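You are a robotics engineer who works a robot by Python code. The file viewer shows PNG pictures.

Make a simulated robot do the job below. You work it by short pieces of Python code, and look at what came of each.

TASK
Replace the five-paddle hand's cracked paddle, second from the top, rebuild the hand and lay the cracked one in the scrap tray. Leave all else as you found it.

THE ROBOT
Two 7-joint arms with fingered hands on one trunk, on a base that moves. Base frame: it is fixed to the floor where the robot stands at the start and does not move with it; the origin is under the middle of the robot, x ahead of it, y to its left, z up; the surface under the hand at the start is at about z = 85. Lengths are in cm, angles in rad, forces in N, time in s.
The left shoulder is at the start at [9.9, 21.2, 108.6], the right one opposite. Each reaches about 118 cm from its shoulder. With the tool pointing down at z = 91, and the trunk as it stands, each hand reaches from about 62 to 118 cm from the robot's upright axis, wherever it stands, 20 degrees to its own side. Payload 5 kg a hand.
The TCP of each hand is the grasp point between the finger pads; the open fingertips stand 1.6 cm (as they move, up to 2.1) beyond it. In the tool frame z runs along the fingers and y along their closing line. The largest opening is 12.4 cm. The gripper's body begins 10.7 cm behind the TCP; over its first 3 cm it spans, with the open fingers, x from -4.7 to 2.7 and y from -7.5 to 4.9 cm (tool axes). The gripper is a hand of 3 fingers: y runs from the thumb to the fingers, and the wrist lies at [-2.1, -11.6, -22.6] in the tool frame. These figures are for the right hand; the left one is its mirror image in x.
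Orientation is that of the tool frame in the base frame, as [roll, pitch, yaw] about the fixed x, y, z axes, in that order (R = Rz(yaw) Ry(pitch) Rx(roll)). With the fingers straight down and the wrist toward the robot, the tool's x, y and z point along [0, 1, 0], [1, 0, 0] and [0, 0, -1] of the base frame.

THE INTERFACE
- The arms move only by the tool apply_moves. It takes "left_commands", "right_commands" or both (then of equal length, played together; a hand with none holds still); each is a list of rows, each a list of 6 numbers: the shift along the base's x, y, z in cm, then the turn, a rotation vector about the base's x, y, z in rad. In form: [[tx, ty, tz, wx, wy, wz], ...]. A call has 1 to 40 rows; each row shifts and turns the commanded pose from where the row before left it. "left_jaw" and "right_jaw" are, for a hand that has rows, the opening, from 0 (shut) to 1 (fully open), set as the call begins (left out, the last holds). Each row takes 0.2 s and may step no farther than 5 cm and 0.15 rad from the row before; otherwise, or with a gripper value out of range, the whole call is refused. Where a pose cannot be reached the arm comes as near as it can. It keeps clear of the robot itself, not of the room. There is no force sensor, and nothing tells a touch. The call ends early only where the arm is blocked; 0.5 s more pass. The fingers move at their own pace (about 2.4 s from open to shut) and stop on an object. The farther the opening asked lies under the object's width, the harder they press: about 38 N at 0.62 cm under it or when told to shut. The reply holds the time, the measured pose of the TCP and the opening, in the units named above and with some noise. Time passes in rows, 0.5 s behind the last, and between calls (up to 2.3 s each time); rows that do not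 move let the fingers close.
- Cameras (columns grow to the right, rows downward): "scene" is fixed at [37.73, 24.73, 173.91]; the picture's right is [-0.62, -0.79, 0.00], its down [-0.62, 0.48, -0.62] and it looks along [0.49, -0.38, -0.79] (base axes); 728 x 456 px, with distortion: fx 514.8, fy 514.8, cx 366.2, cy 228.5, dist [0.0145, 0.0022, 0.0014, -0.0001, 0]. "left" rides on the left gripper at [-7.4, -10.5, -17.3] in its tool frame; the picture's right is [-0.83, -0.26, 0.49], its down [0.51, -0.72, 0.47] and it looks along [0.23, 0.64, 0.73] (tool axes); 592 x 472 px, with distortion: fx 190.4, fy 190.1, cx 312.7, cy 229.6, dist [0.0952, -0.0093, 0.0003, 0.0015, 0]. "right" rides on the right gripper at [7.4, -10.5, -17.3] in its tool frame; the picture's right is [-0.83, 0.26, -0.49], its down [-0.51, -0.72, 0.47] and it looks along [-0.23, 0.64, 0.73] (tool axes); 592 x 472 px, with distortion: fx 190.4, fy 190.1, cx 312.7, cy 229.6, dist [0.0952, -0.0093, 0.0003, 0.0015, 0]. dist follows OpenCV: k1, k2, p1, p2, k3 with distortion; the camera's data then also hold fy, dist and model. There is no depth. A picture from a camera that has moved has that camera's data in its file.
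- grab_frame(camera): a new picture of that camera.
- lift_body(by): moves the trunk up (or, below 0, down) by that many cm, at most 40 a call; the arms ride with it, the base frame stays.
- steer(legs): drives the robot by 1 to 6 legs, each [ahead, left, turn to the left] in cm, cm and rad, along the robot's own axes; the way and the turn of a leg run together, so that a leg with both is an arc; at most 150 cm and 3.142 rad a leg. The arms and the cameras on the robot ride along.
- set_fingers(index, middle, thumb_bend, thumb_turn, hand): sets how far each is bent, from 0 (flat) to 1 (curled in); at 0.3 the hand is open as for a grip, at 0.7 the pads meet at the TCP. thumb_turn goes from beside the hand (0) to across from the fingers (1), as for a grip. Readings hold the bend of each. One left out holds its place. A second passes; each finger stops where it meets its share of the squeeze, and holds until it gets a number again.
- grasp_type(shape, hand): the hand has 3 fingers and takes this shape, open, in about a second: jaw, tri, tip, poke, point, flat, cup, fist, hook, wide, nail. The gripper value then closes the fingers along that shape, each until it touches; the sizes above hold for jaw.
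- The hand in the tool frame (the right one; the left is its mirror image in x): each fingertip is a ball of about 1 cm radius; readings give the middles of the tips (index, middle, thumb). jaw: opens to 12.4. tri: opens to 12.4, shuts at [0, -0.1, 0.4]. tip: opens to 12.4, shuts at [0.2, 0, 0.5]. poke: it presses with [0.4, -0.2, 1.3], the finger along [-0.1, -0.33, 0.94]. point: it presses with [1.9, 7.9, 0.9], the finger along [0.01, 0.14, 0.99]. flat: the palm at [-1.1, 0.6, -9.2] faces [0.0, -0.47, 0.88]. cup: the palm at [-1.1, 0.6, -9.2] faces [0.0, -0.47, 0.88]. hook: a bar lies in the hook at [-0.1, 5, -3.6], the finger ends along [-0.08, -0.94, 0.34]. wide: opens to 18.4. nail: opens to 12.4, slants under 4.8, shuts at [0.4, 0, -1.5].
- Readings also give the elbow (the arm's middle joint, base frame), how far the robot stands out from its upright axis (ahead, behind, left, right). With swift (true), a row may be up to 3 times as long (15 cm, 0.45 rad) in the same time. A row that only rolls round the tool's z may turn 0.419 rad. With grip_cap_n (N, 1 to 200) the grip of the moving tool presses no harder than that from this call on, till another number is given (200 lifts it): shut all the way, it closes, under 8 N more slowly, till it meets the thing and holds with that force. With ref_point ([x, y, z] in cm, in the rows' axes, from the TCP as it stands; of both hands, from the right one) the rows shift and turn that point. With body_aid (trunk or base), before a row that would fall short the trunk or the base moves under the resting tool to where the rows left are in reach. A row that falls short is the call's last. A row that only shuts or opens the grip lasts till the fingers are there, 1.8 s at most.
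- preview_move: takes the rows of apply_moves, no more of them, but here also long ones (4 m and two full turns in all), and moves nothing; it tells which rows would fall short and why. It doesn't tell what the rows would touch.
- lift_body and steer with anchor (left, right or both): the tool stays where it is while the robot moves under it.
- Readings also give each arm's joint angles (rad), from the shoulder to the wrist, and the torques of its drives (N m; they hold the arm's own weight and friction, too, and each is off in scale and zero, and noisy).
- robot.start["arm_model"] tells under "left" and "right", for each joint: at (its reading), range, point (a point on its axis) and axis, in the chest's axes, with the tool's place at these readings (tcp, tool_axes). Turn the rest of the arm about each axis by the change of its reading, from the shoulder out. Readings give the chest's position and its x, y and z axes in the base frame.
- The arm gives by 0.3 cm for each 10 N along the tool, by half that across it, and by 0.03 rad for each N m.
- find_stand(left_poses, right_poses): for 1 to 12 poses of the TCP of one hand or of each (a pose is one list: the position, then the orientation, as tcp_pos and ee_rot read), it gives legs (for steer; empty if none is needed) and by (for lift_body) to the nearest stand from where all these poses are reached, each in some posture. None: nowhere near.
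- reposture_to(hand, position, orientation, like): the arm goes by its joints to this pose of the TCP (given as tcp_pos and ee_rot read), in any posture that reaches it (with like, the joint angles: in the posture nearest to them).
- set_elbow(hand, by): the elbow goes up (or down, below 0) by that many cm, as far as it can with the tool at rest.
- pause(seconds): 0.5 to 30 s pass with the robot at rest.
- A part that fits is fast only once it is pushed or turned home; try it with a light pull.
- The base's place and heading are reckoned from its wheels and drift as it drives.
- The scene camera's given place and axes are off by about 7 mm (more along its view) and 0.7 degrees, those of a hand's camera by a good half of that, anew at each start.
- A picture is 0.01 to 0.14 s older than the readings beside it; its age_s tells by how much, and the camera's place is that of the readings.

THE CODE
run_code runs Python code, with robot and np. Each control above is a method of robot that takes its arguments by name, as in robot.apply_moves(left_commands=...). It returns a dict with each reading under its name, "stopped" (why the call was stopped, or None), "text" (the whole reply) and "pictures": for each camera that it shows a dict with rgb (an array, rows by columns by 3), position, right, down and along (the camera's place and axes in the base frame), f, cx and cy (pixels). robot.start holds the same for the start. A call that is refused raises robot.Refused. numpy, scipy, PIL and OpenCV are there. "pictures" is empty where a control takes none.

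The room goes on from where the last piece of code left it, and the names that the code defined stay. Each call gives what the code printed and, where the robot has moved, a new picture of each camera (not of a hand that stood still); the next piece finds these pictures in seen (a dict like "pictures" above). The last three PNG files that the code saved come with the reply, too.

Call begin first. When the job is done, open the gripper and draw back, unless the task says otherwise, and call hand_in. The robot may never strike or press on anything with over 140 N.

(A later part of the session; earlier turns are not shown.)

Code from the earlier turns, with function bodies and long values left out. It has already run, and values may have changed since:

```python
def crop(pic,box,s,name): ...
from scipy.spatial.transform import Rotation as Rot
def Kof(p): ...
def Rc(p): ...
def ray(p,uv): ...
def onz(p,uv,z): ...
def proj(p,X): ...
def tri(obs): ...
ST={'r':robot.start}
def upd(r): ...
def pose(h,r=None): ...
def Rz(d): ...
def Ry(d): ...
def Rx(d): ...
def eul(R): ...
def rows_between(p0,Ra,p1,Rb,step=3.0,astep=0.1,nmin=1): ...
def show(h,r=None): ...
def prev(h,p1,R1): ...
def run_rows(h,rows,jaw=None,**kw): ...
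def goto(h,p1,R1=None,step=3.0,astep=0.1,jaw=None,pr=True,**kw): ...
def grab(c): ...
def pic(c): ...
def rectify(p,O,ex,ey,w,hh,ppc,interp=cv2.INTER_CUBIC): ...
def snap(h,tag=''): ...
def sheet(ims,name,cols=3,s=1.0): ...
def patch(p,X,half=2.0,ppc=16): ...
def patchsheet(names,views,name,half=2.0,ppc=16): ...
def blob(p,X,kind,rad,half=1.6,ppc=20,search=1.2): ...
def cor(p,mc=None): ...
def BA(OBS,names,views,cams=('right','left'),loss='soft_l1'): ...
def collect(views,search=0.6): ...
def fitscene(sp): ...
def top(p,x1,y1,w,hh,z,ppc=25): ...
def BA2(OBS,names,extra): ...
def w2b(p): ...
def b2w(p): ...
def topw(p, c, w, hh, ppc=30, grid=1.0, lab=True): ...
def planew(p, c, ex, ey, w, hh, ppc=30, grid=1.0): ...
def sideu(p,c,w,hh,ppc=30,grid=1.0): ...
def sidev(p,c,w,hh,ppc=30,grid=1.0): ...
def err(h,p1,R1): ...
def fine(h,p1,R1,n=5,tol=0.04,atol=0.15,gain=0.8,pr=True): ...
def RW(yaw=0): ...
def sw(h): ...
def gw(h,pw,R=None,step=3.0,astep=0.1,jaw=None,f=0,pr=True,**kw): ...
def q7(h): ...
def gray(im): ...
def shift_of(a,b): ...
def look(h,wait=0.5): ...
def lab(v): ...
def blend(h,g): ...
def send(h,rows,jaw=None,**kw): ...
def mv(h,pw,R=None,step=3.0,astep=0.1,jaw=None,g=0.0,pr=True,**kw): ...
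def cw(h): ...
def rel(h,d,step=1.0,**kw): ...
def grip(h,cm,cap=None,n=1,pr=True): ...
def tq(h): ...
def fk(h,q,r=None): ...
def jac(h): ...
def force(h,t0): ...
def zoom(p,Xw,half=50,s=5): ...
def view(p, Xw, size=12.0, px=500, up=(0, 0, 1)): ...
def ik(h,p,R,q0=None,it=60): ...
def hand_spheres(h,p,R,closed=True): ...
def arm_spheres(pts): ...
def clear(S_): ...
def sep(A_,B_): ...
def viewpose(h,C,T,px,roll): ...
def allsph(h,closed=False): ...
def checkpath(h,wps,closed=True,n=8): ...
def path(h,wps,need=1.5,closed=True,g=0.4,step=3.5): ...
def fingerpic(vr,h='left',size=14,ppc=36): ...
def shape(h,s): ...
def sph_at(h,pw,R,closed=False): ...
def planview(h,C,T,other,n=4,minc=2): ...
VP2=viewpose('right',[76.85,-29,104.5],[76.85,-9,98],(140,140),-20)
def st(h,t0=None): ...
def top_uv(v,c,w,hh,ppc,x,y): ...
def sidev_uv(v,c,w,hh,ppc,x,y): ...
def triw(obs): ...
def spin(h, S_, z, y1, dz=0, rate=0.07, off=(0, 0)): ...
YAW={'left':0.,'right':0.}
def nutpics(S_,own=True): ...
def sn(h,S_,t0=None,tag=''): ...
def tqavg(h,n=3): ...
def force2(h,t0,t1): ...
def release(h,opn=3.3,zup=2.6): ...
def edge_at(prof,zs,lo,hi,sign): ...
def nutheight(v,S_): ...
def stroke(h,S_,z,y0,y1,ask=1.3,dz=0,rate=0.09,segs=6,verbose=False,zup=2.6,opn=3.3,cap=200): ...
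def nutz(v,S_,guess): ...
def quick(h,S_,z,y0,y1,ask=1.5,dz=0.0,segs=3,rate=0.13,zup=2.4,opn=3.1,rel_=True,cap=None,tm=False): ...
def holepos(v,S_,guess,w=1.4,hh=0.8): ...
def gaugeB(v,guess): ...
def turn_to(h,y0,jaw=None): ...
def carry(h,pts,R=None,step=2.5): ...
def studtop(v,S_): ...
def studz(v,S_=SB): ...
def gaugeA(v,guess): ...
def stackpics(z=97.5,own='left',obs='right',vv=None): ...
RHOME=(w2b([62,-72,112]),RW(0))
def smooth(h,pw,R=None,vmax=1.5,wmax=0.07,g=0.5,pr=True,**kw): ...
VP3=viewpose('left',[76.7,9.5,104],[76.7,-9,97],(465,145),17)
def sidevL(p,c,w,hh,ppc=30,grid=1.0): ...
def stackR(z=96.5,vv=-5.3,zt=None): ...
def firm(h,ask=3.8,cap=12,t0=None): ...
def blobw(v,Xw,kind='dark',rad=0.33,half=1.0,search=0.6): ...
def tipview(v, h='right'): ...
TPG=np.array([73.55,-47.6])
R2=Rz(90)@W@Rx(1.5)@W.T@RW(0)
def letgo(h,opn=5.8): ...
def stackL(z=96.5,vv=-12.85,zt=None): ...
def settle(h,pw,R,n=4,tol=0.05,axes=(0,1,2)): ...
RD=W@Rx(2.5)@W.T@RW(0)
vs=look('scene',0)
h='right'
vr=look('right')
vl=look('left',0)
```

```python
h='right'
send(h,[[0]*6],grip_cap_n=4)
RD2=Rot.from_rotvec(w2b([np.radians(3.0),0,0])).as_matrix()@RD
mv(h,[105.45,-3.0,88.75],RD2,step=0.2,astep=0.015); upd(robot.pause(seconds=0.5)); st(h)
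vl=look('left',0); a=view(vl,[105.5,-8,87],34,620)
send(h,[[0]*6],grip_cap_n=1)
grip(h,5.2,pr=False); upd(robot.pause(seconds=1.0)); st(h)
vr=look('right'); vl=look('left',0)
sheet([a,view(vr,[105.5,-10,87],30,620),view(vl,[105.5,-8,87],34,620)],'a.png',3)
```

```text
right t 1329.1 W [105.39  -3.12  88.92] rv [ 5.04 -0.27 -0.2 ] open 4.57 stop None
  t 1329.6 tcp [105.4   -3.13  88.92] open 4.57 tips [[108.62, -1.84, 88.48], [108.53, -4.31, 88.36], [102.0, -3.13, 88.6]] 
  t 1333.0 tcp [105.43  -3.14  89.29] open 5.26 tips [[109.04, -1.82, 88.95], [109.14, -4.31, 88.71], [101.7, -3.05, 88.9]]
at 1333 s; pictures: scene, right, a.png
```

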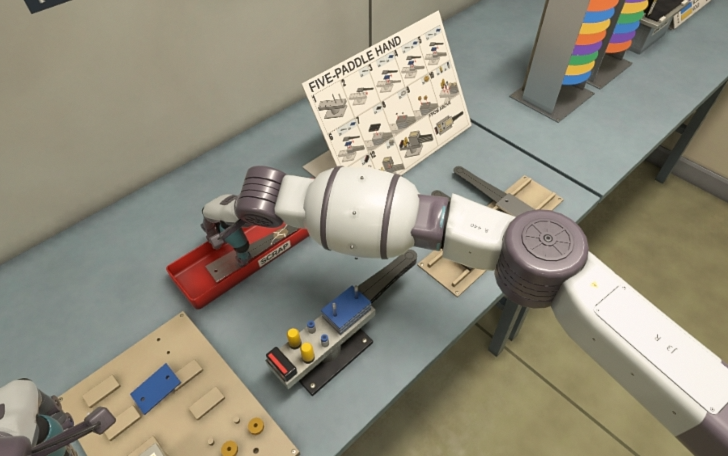

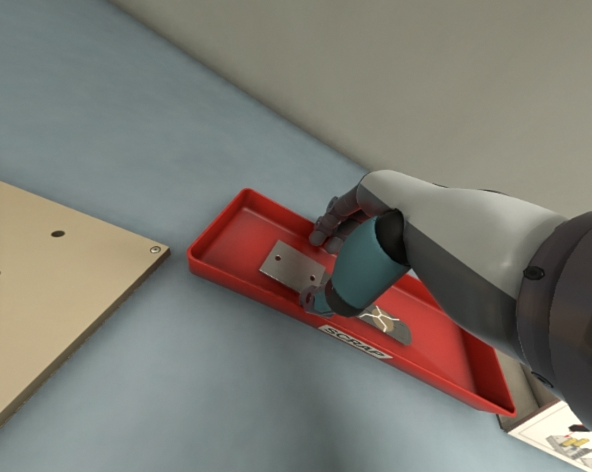

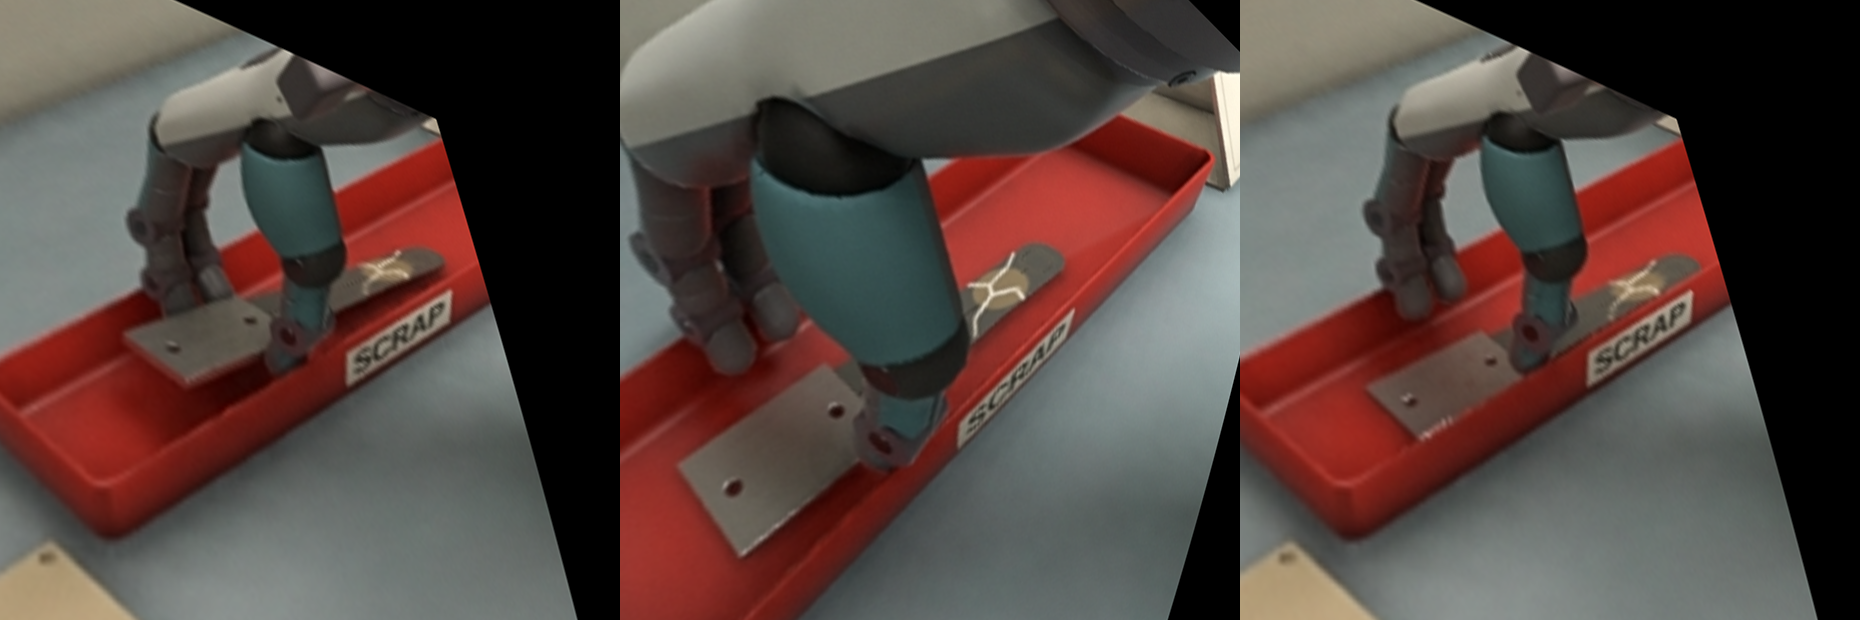

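```python
h='right'
mv(h,[105.45,-3.0,92],None,step=0.8,pr=False)
mv(h,[105.0,-3.0,106],RW(0),step=2.5,g=0.5)
send(h,[[0]*6],grip_cap_n=200)
vr=look('right'); vs=look('scene',0)
sheet([topw(vr,[105.5,-10,86],42,16,22),topw(vs,[105.5,-10,86],42,16,22)],'a.png',2)
print(q7('right')); print(RHOME); print(VP2,VP3); print(R2, TPG)
```

```text
right t 1337.2 W [104.81  -3.07 105.9 ] rv [-0.11 -0.26 -0.13] open 5.12 stop None
[ 2.449  0.033 -1.602  0.665  1.396 -1.196  0.581]
(array([ 68.844, -65.486, 112.   ]), array([[-0.099,  0.995,  0.   ],
       [ 0.995,  0.099,  0.   ],
       [ 0.   ,  0.   , -1.   ]]))
(array([95.686, -7.636, 97.251]), array([[-0.893,  0.31 ,  0.326],
       [ 0.437,  0.767,  0.469],
       [-0.105,  0.561, -0.821]])) (array([91.292,  7.935, 94.947]), array([[ 0.811,  0.486,  0.325],
       [ 0.582, -0.727, -0.364],
       [ 0.059,  0.484, -0.873]]))
[[-0.995 -0.099 -0.026]
 [-0.099  0.995 -0.003]
 [ 0.026  0.    -1.   ]] [ 73.55 -47.6 ]
at 1338 s; pictures: scene, right, a.png
```

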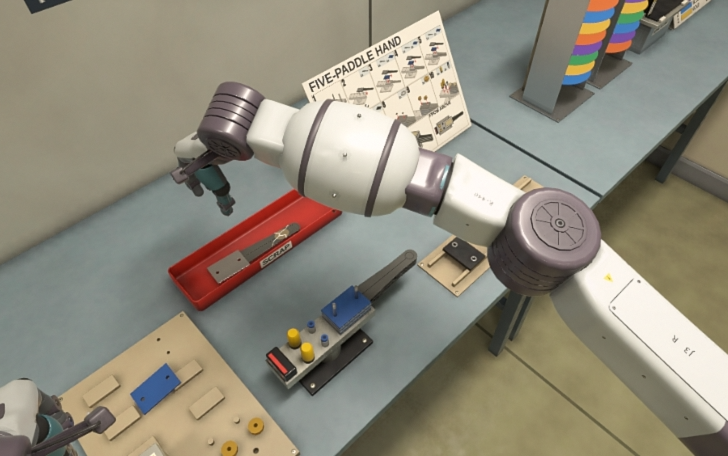

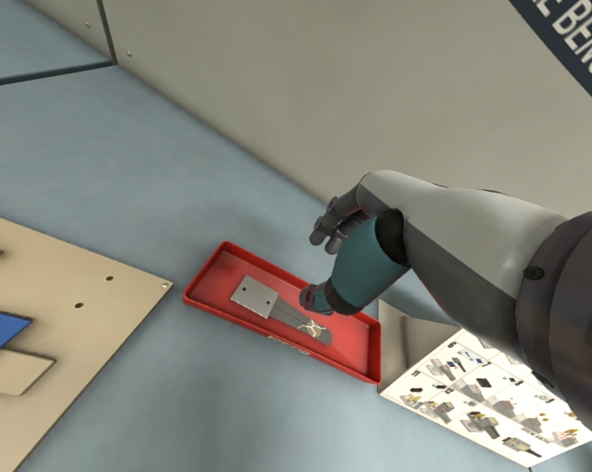

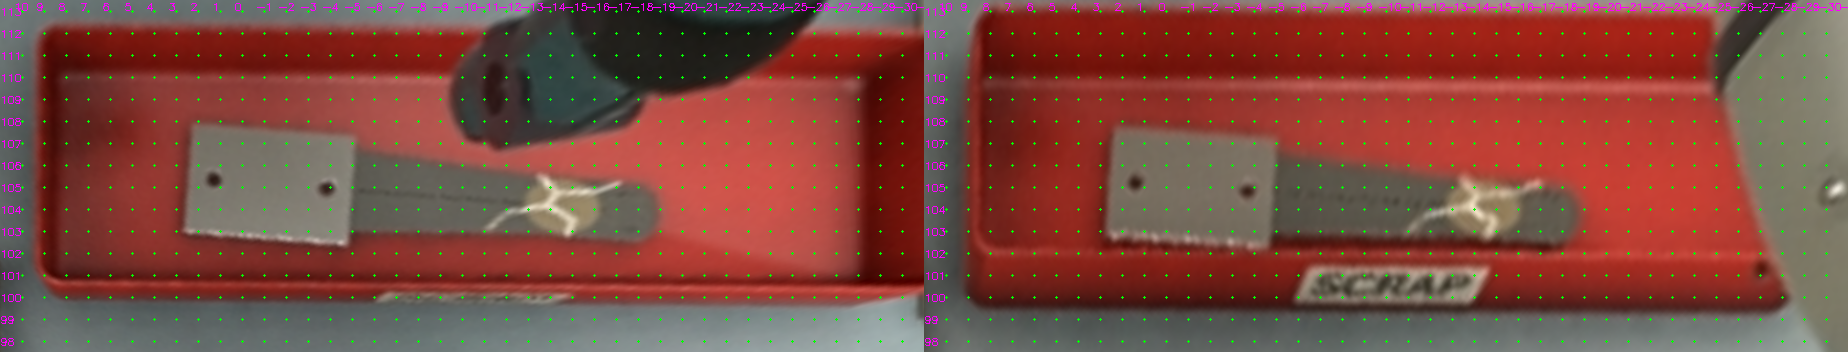

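```python
h='right'
ok=path(h,[(w2b([86,-20,108]),RW(0)),(w2b([76,-46,103]),RW(0))])
vr=look('right'); vs=look('scene',0)
sheet([topw(vr,[78,-50,87.18],30,26,30),topw(vs,[78,-50,87.18],30,26,30)],'a.png',2)
print(q7('right'))
```

```text
clear room 7.7 other arm 28.2
right t 1343.1 W [ 76.04 -45.87 103.09] rv [ 0.    0.09 -0.19] open 5.07 stop None
[ 2.456  1.15  -1.559  1.749  1.401 -1.236  0.539]
at 1344 s; pictures: scene, right, a.png
```

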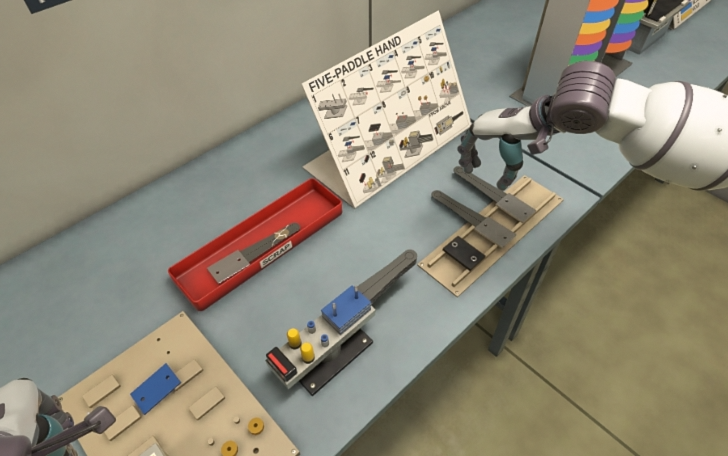

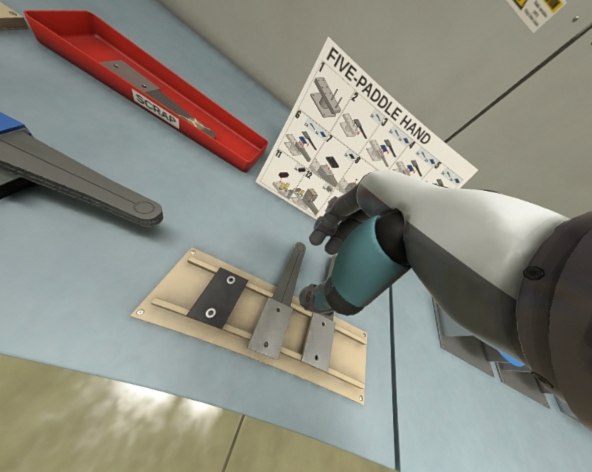

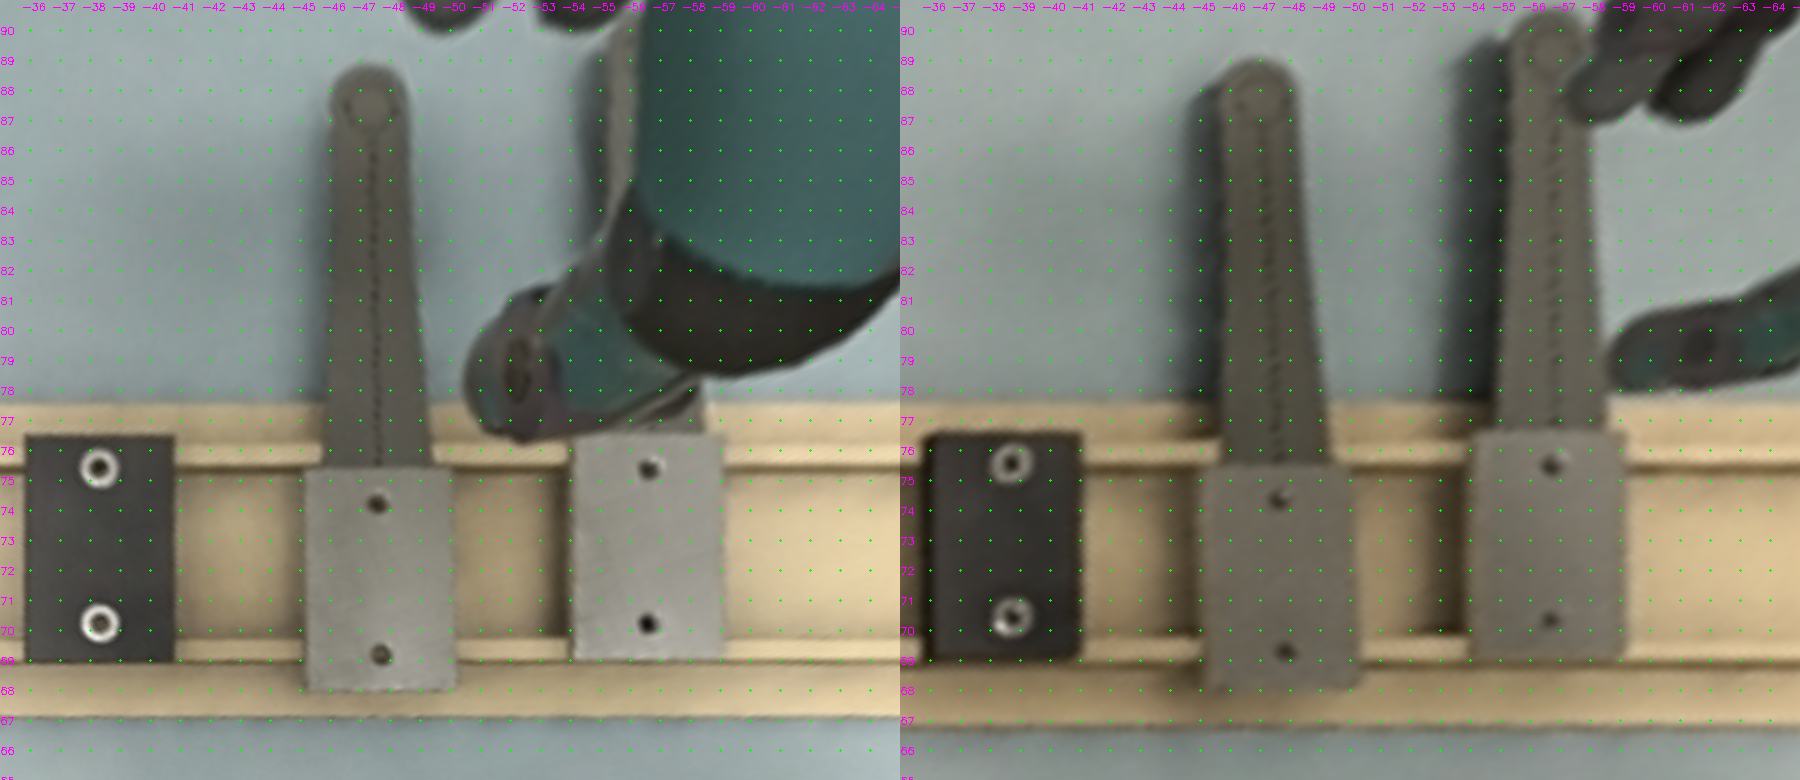

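```python
h='right'
grip(h,5.8,cap=200,pr=False)
ok=path(h,[(w2b([73.6,-56.65,98]),RW(90))]); YAW[h]=90
print(q7(h), ST['r']['right_elbow'] if 'right_elbow' in ST['r'] else [k for k in ST['r']])
vr=look('right')
sheet([vr],'a.png',1)
```

```text
clear room 8.3 other arm 64.3
right t 1347.9 W [ 73.51 -56.68  98.1 ] rv [-0.07  0.25 90.01] open 5.58 stop None
[ 2.267  0.993 -1.401  1.056  2.149 -1.77  -1.471] [38.67, -59.46, 111.56]
at 1348 s; pictures: scene, right, a.png
```

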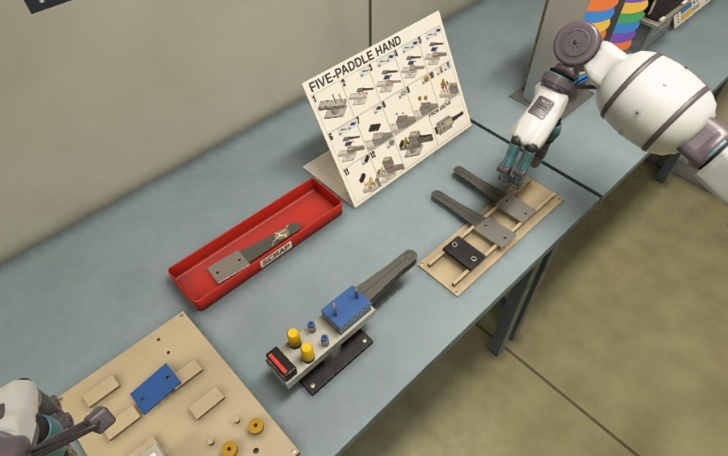

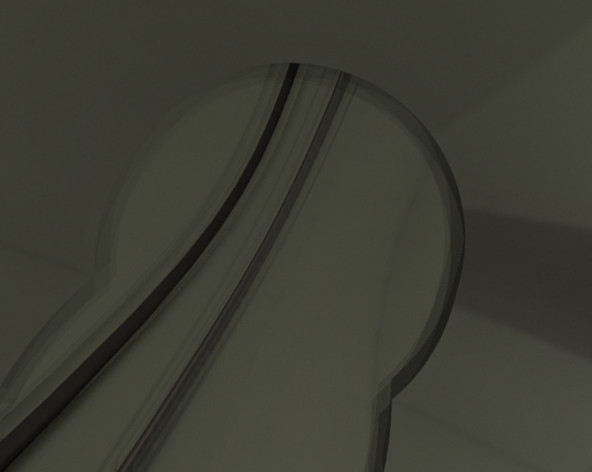

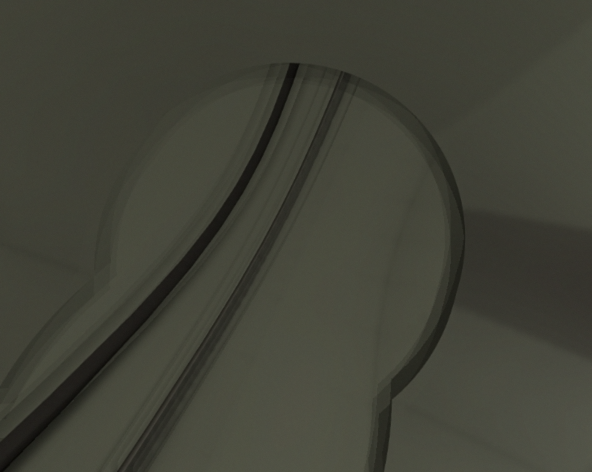

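```python
h='right'
upd(robot.set_elbow(hand='right',by=15)); print(ST['r']['stopped'],q7(h),ST['r']['right_elbow']); sw(h)
vr=look('right'); blend(h,0.4)
sheet([vr['rgb'],topw(vr,[74,-55,87.18],18,14,33)],'a.png',2)
```

```text
None [ 2.845  0.84  -2.55   1.056  2.803 -1.524 -1.784] [38.4, -55.49, 125.71]
right t 1350.8 W [ 73.58 -56.75  98.09] rv [ 0.02  0.16 90.01] open 5.58 stop None
at 1351 s; pictures: scene, a.png
```

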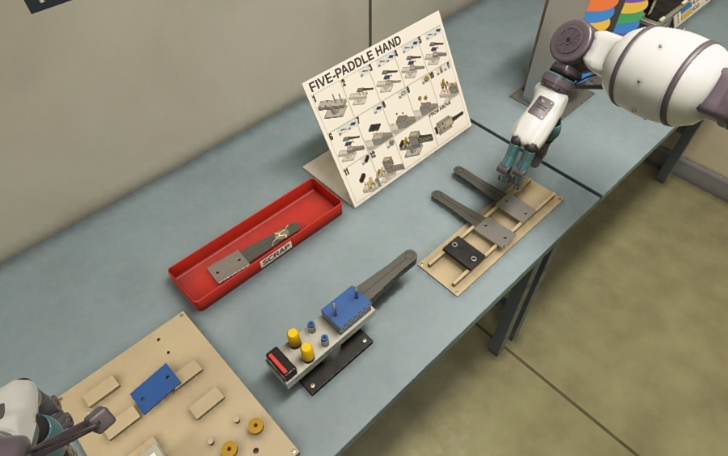

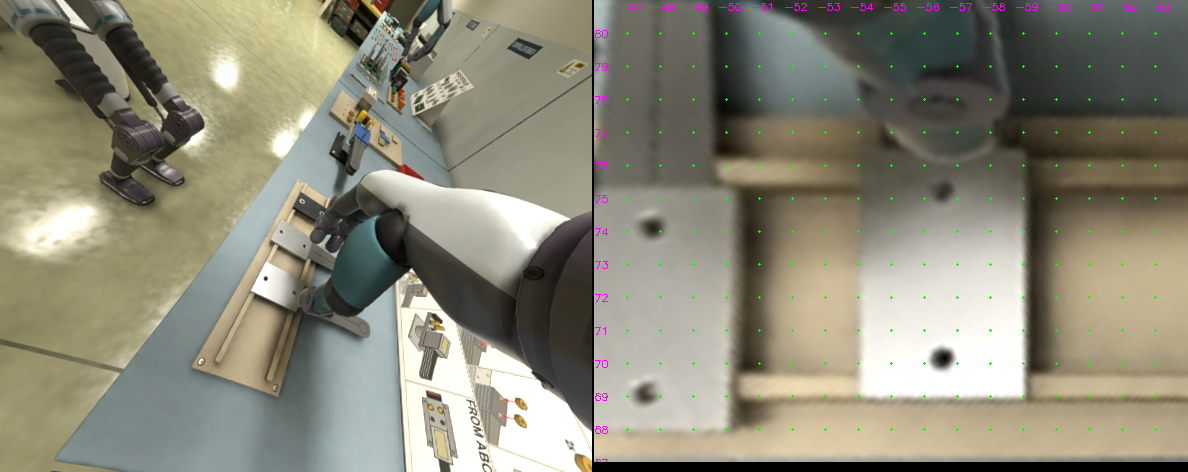

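```python
h='right'
mv(h,[73.2,-56.58,90],RW(90),step=2,g=0.5)
t0=tqavg(h,3)
mv(h,[73.2,-56.58,88.2],RW(90),step=0.6,pr=False); st(h,t0)
mv(h,[73.2,-56.58,87.25],RW(90),step=0.4,pr=False); settle(h,[73.2,-56.58,87.2],RW(90)); st(h,t0)
vr=look('right',0); a=topw(vr,[73.5,-56.6,87.18],14,14,40)
grip(h,3.8,cap=5,pr=False); st(h,t0)
vr=look('right')
sheet([a,topw(vr,[73.5,-56.6,87.18],14,14,40),view(vr,[73.5,-56.6,87],16,560)],'a.png',3)
```

```text
right t 1353.3 W [ 73.29 -56.62  90.02] rv [-0.07  0.25 90.01] open 5.58 stop None
  t 1356.1 tcp [ 73.17 -56.74  88.18] open 5.58 tips [[71.92, -52.87, 87.69], [74.35, -52.96, 87.61], [73.21, -60.66, 87.79]] [ 4.9 -0.2 -1.6]
  t 1361.1 tcp [ 73.07 -56.49  87.18] open 5.75 tips [[71.82, -52.62, 86.68], [74.25, -52.72, 86.6], [73.04, -60.53, 86.83]] [ 7.5  0.3 -2.7]
  t 1362.4 tcp [ 73.07 -56.5   87.15] open 4.62 tips [[71.91, -53.26, 86.65], [74.25, -53.19, 86.68], [73.09, -59.94, 86.81]] [ 6.2  0.7 -2.4]
at 1363 s; pictures: scene, right, a.png
```

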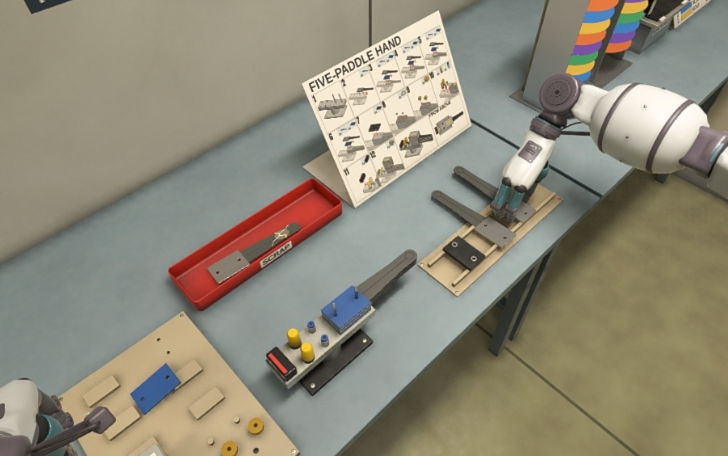

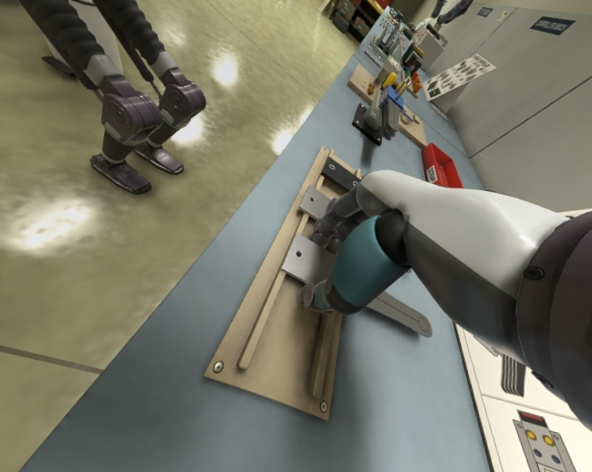

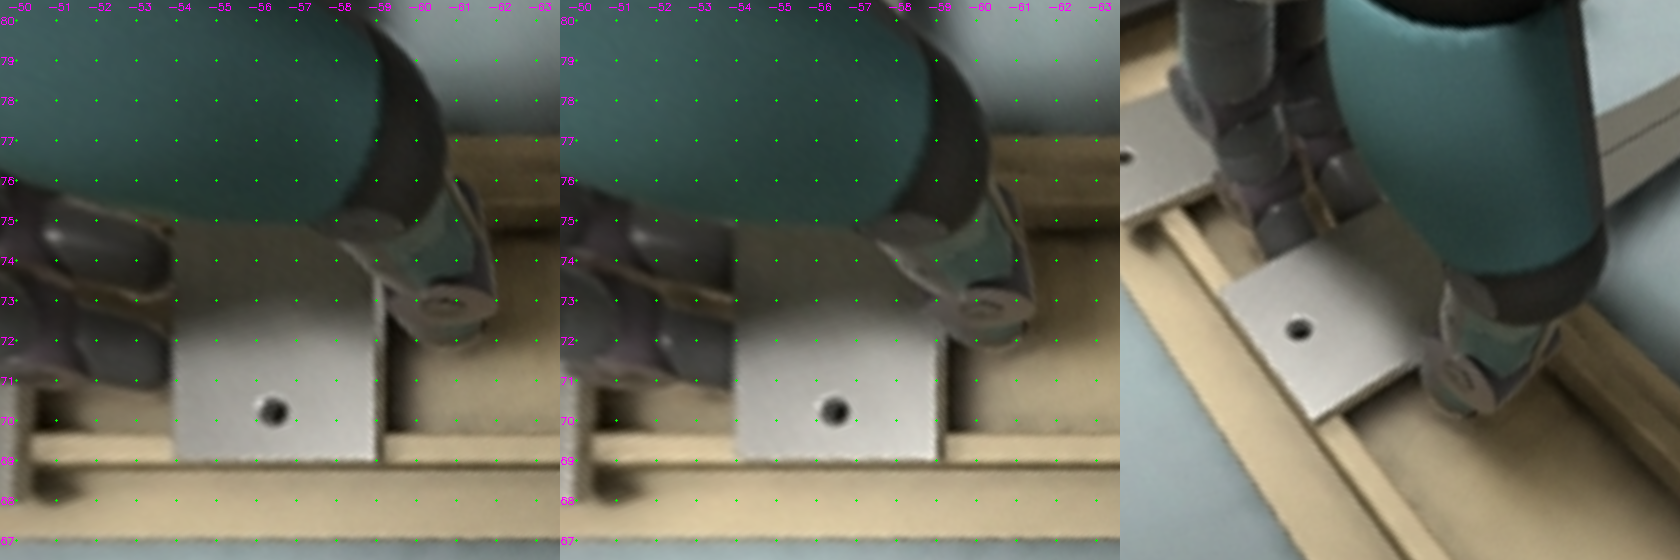

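```python
h='right'
c=cw(h); mv(h,[c[0]-0.95,c[1],c[2]+0.05],RW(90),step=0.25,pr=False); upd(robot.pause(seconds=0.5)); st(h,t0)
vr=look('right',0); a=topw(vr,[73.5,-56.6,87.18],14,14,40)
send(h,[[0]*6]*2,grip_cap_n=2); grip(h,5.8,cap=200,pr=False); st(h,t0)
vr=look('right')
sheet([a,topw(vr,[73.5,-56.6,87.18],14,14,40),view(vr,[76,-56.6,87],26,560)],'a.png',3)
```

```text
t 1365.2 tcp [ 72.24 -56.4   87.31] open 4.4 tips [[71.08, -53.17, 86.81], [73.47, -53.11, 86.81], [72.22, -59.94, 86.89]] [ 6.1 -0.1 -2.9]
  t 1368.0 tcp [ 72.23 -56.4   87.26] open 5.76 tips [[71.0, -52.44, 86.79], [73.65, -52.56, 86.78], [72.25, -60.39, 86.8]] [ 7.1  0.2 -2.2]
at 1369 s; pictures: scene, right, a.png
```

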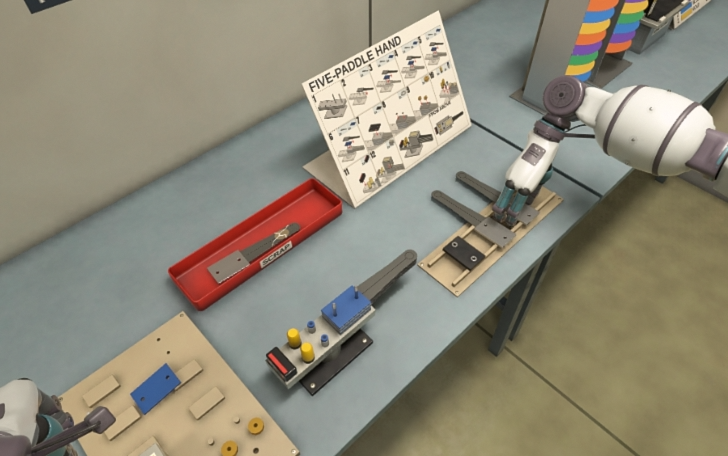

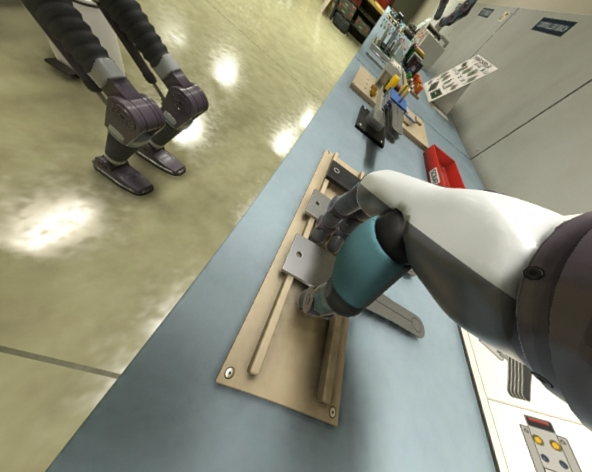

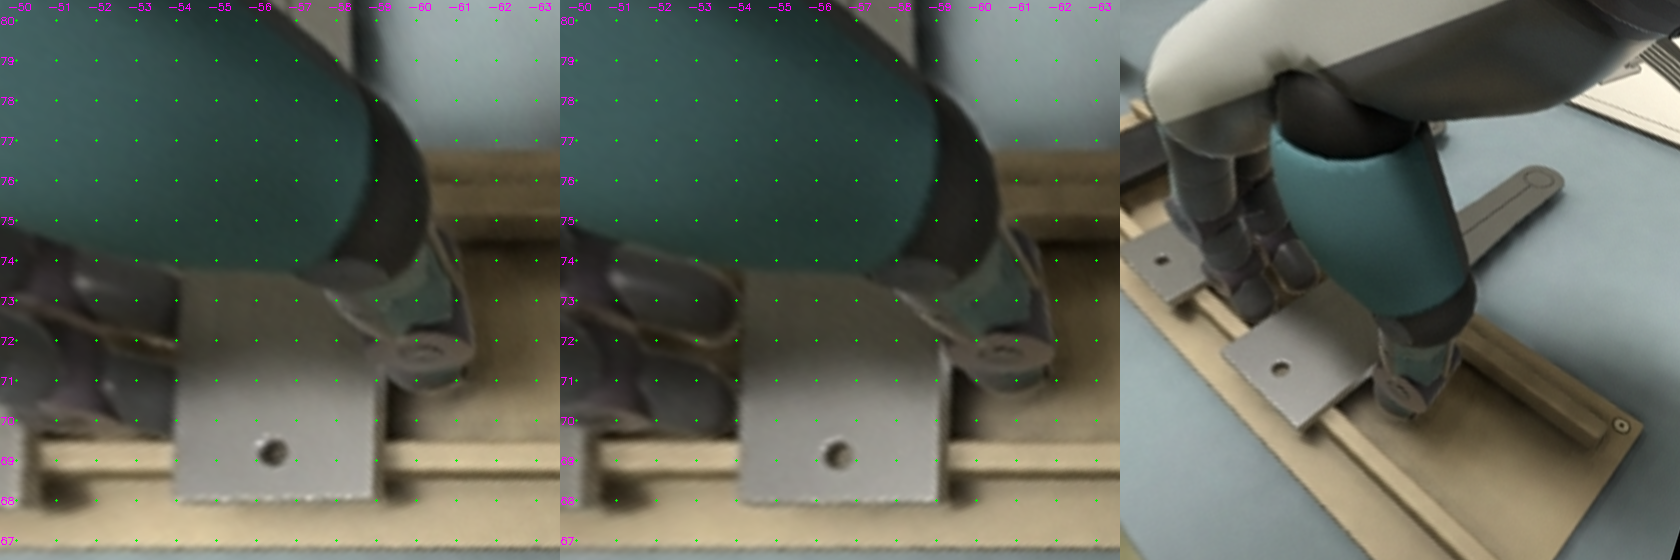

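```python
h='right'
mv(h,[73.3,-56.5,87.2],RW(90),step=0.4,pr=False); upd(robot.pause(seconds=0.5)); st(h,t0)
grip(h,3.8,cap=5,pr=False); st(h,t0)
c=cw(h); mv(h,[c[0]-0.35,c[1],c[2]],RW(90),step=0.2,pr=False); upd(robot.pause(seconds=0.5)); st(h,t0)
send(h,[[0]*6]*2,grip_cap_n=2); grip(h,5.8,cap=200,pr=False); st(h,t0)
mv(h,[73.3,-56.5,90],RW(90),step=0.8,pr=False)
mv(h,[73.5,-56.5,98],RW(90),step=2,g=0.4)
vr=look('right'); vs=look('scene',0)
sheet([topw(vr,[74,-53,87.18],18,14,40),topw(vs,[79,-53,87.18],22,26,25),view(vr,[76,-54,87],26,560)],'a.png',3,0.85)
```

```text
t 1369.9 tcp [ 73.06 -56.54  87.17] open 5.83 tips [[71.83, -52.57, 86.69], [74.48, -52.69, 86.68], [73.05, -60.59, 86.88]] [ 7.3  0.8 -1.6]
  t 1370.8 tcp [ 73.06 -56.55  87.22] open 4.55 tips [[71.85, -53.38, 86.75], [74.24, -53.3, 86.72], [73.06, -60.12, 86.87]] [ 7.7  0.1 -1.2]
  t 1372.0 tcp [ 72.91 -56.51  87.07] open 4.59 tips [[71.7, -53.35, 86.61], [74.11, -53.35, 86.55], [72.91, -60.08, 86.71]] [ 7.1  0.5 -1.5]
  t 1374.2 tcp [ 72.89 -56.53  87.07] open 5.93 tips [[71.54, -52.76, 86.53], [74.07, -52.4, 86.64], [72.84, -60.58, 86.66]] [ 6.7 -0.1 -2.2]
right t 1377.5 W [ 73.37 -56.39  98.06] rv [ 0.03 -0.3  90.06] open 5.81 stop None
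at 1378 s; pictures: scene, right, a.png
```

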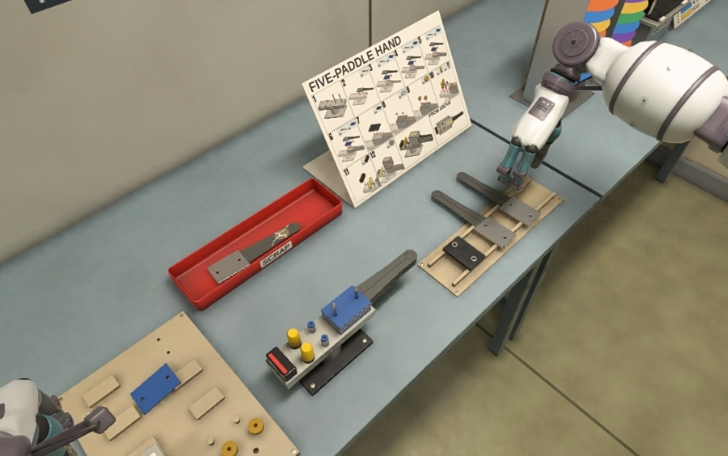

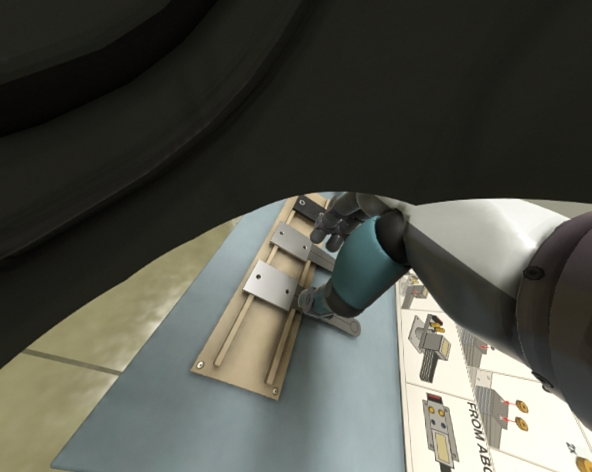

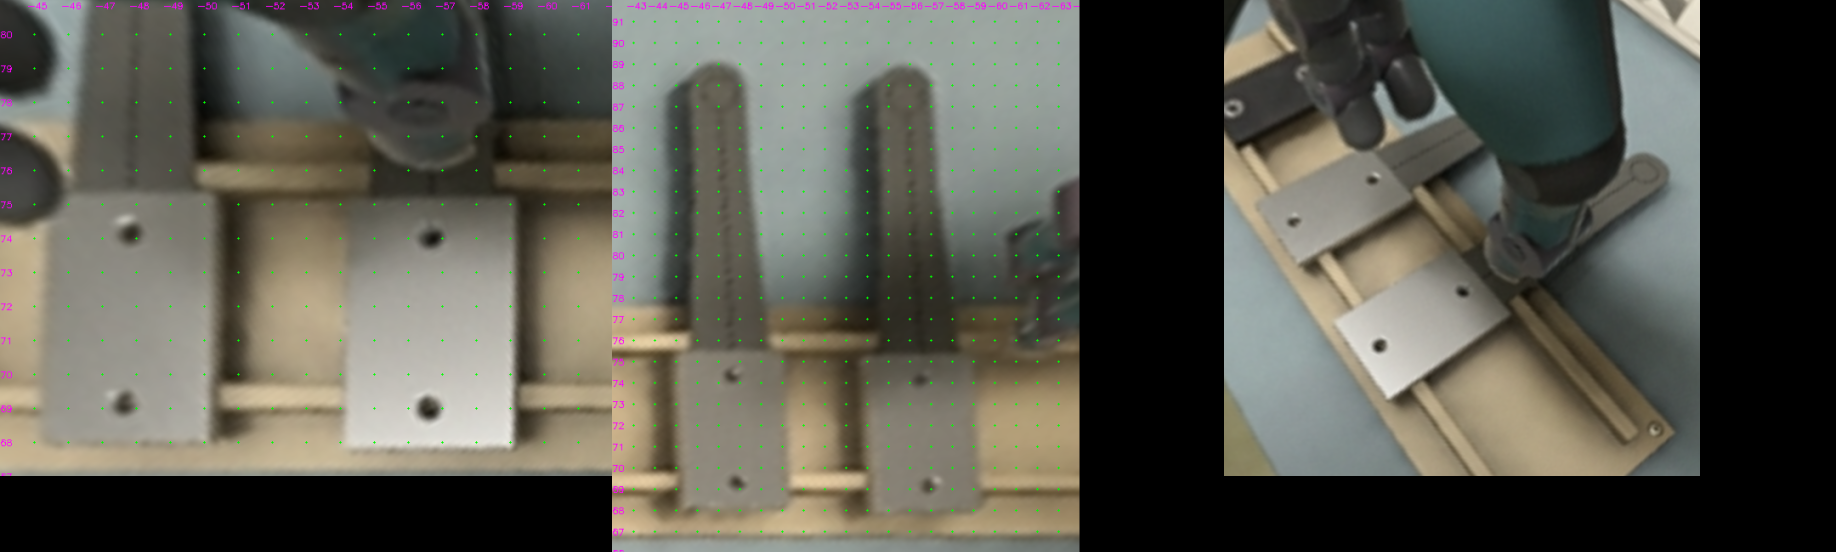

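```python
vl=look('left',0); a=topw(vl,[88,22,87],22,22,25)
ok=path('left',[(VP3[0]+np.array([0,2,10]),VP3[1]),VP3])
h='right'
upd(robot.set_elbow(hand='right',by=10)); blend(h,0.3)
NPG=np.array([73.5,-56.55])
mv(h,[*NPG,90],R2,step=2,g=0.5)
t0=tqavg(h,3)
mv(h,[*NPG,88.0],R2,step=0.6,pr=False); settle(h,[*NPG,88.0],R2,n=3); st(h,t0)
c=cw(h); mv(h,[c[0],c[1],c[2]-0.85],R2,step=0.4,pr=False); settle(h,[*NPG,87.12],R2); st(h,t0)
vr=look('right',0)
sheet([a,topw(vr,[73.5,-56.6,87.1],14,14,40),view(vr,[73.5,-56.6,87],16,560)],'a.png',3)
```

```text
clear room 4.7 other arm 45.9
left t 1382.2 W [91.62 -1.14 94.81] rv [-12.25 -27.91 -59.72] open 0.5 stop None
right t 1386.4 W [ 73.59 -56.66  89.88] rv [ 1.33  1.1  90.23] open 5.81 stop None
  t 1390.3 tcp [ 73.52 -56.6   88.  ] open 5.81 tips [[72.14, -52.84, 87.5], [74.7, -52.72, 87.65], [73.49, -60.65, 87.59]] [ 4.3  0.1 -1.2]
  t 1393.7 tcp [ 73.59 -56.47  87.13] open 5.81 tips [[72.21, -52.7, 86.63], [74.76, -52.58, 86.78], [73.55, -60.52, 86.72]] [ 6.7  0.4 -2.5]
at 1394 s; pictures: scene, right, left, a.png
```

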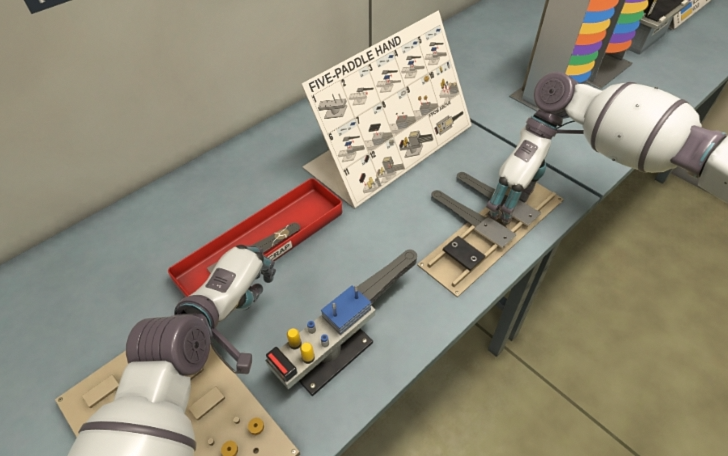

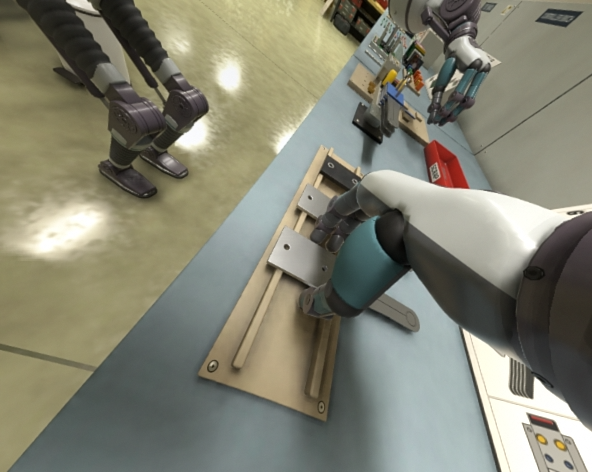

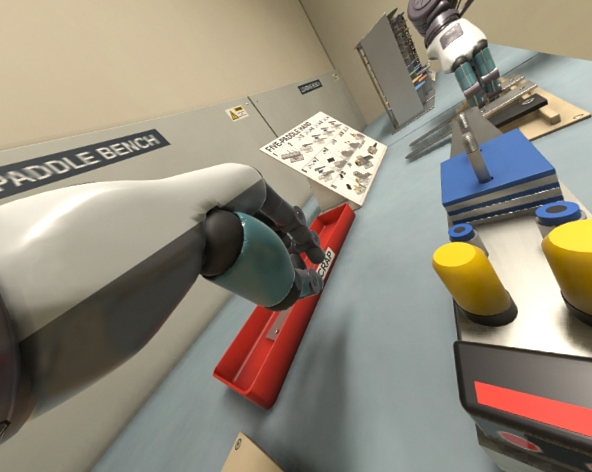

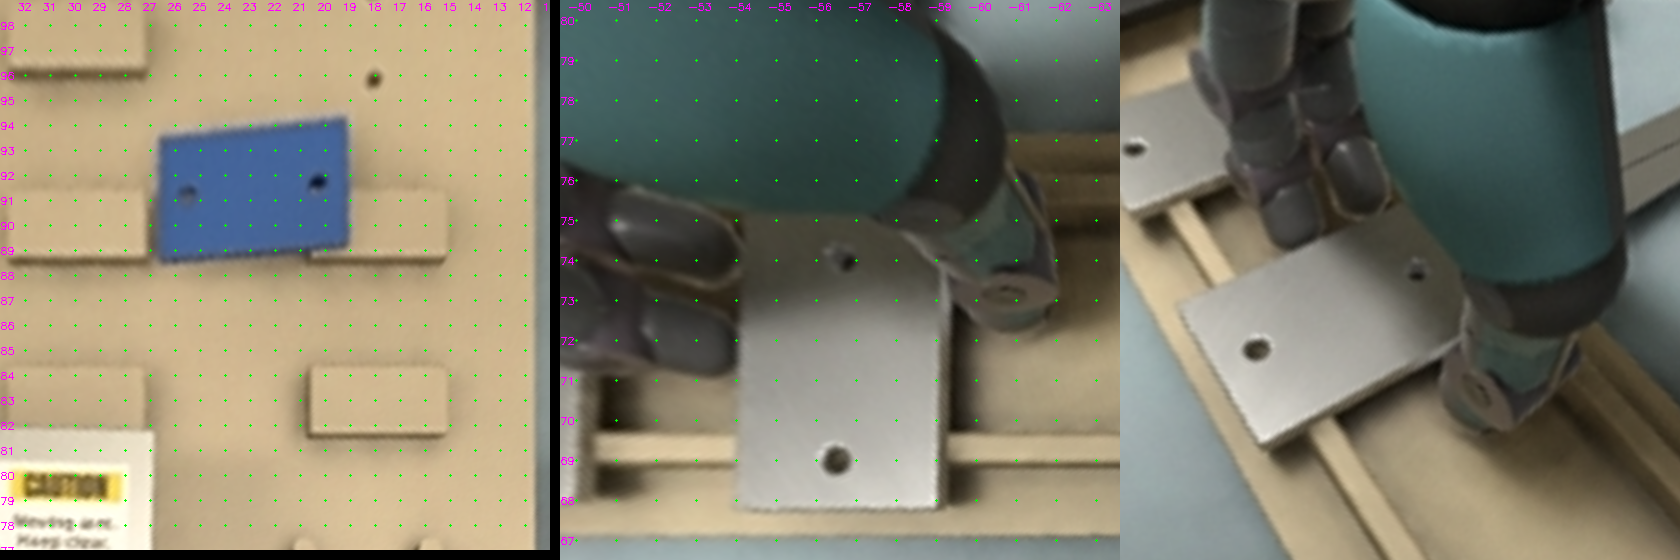

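```python
h='right'
c=cw(h); mv(h,[c[0]-0.05,c[1]-0.05,c[2]-0.04],RW(90),pr=False); settle(h,[73.55,-56.55,87.08],RW(90),n=3); st(h,t0)
firm(h,3.6,12,t0)
send(h,[[0]*6]*2,grip_cap_n=20); upd(robot.pause(seconds=0.5)); st(h,t0)
vr=look('right',0); a=view(vr,[77,-56.6,87],30,560)
rel(h,[0,0,1.0],step=0.35,pr=False); rel(h,[0,0,2.0],step=0.6,pr=False); upd(robot.pause(seconds=0.5)); st(h,t0)
vr=look('right',0); vl=look('left',0); vs=look('scene',0)
sheet([a,view(vr,[77,-56.6,90],30,560),view(vl,[78,-56.6,90],30,560)],'a.png',3)
```

```text
t 1397.5 tcp [ 73.52 -56.54  87.15] open 5.73 tips [[72.21, -52.8, 86.74], [74.79, -52.62, 86.62], [73.47, -60.59, 86.74]] [6.1 0.6 1.8]
  t 1398.2 tcp [ 73.58 -56.5   87.23] open 4.57 tips [[72.38, -53.38, 86.75], [74.85, -53.31, 86.74], [73.57, -60.14, 86.79]] [5.6 1.9 2.7]
  t 1399.4 tcp [ 73.49 -56.52  87.13] open 4.4 tips [[72.31, -53.45, 86.62], [74.67, -53.45, 86.61], [73.51, -60.01, 86.7]] [ 5.4 -0.7  1.8]
  t 1400.5 tcp [ 73.5  -56.52  87.12] open 4.28 tips [[72.32, -53.45, 86.61], [74.89, -53.46, 86.63], [73.45, -59.98, 86.78]] [ 4.9 -0.8  2.3]
  t 1403.2 tcp [ 73.69 -56.6   89.77] open 4.26 tips [[72.48, -53.49, 89.28], [75.09, -53.54, 89.29], [73.68, -60.01, 89.31]] [ 4.8 -0.7 -2.7]
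at 1403 s; pictures: scene, right, a.png
```

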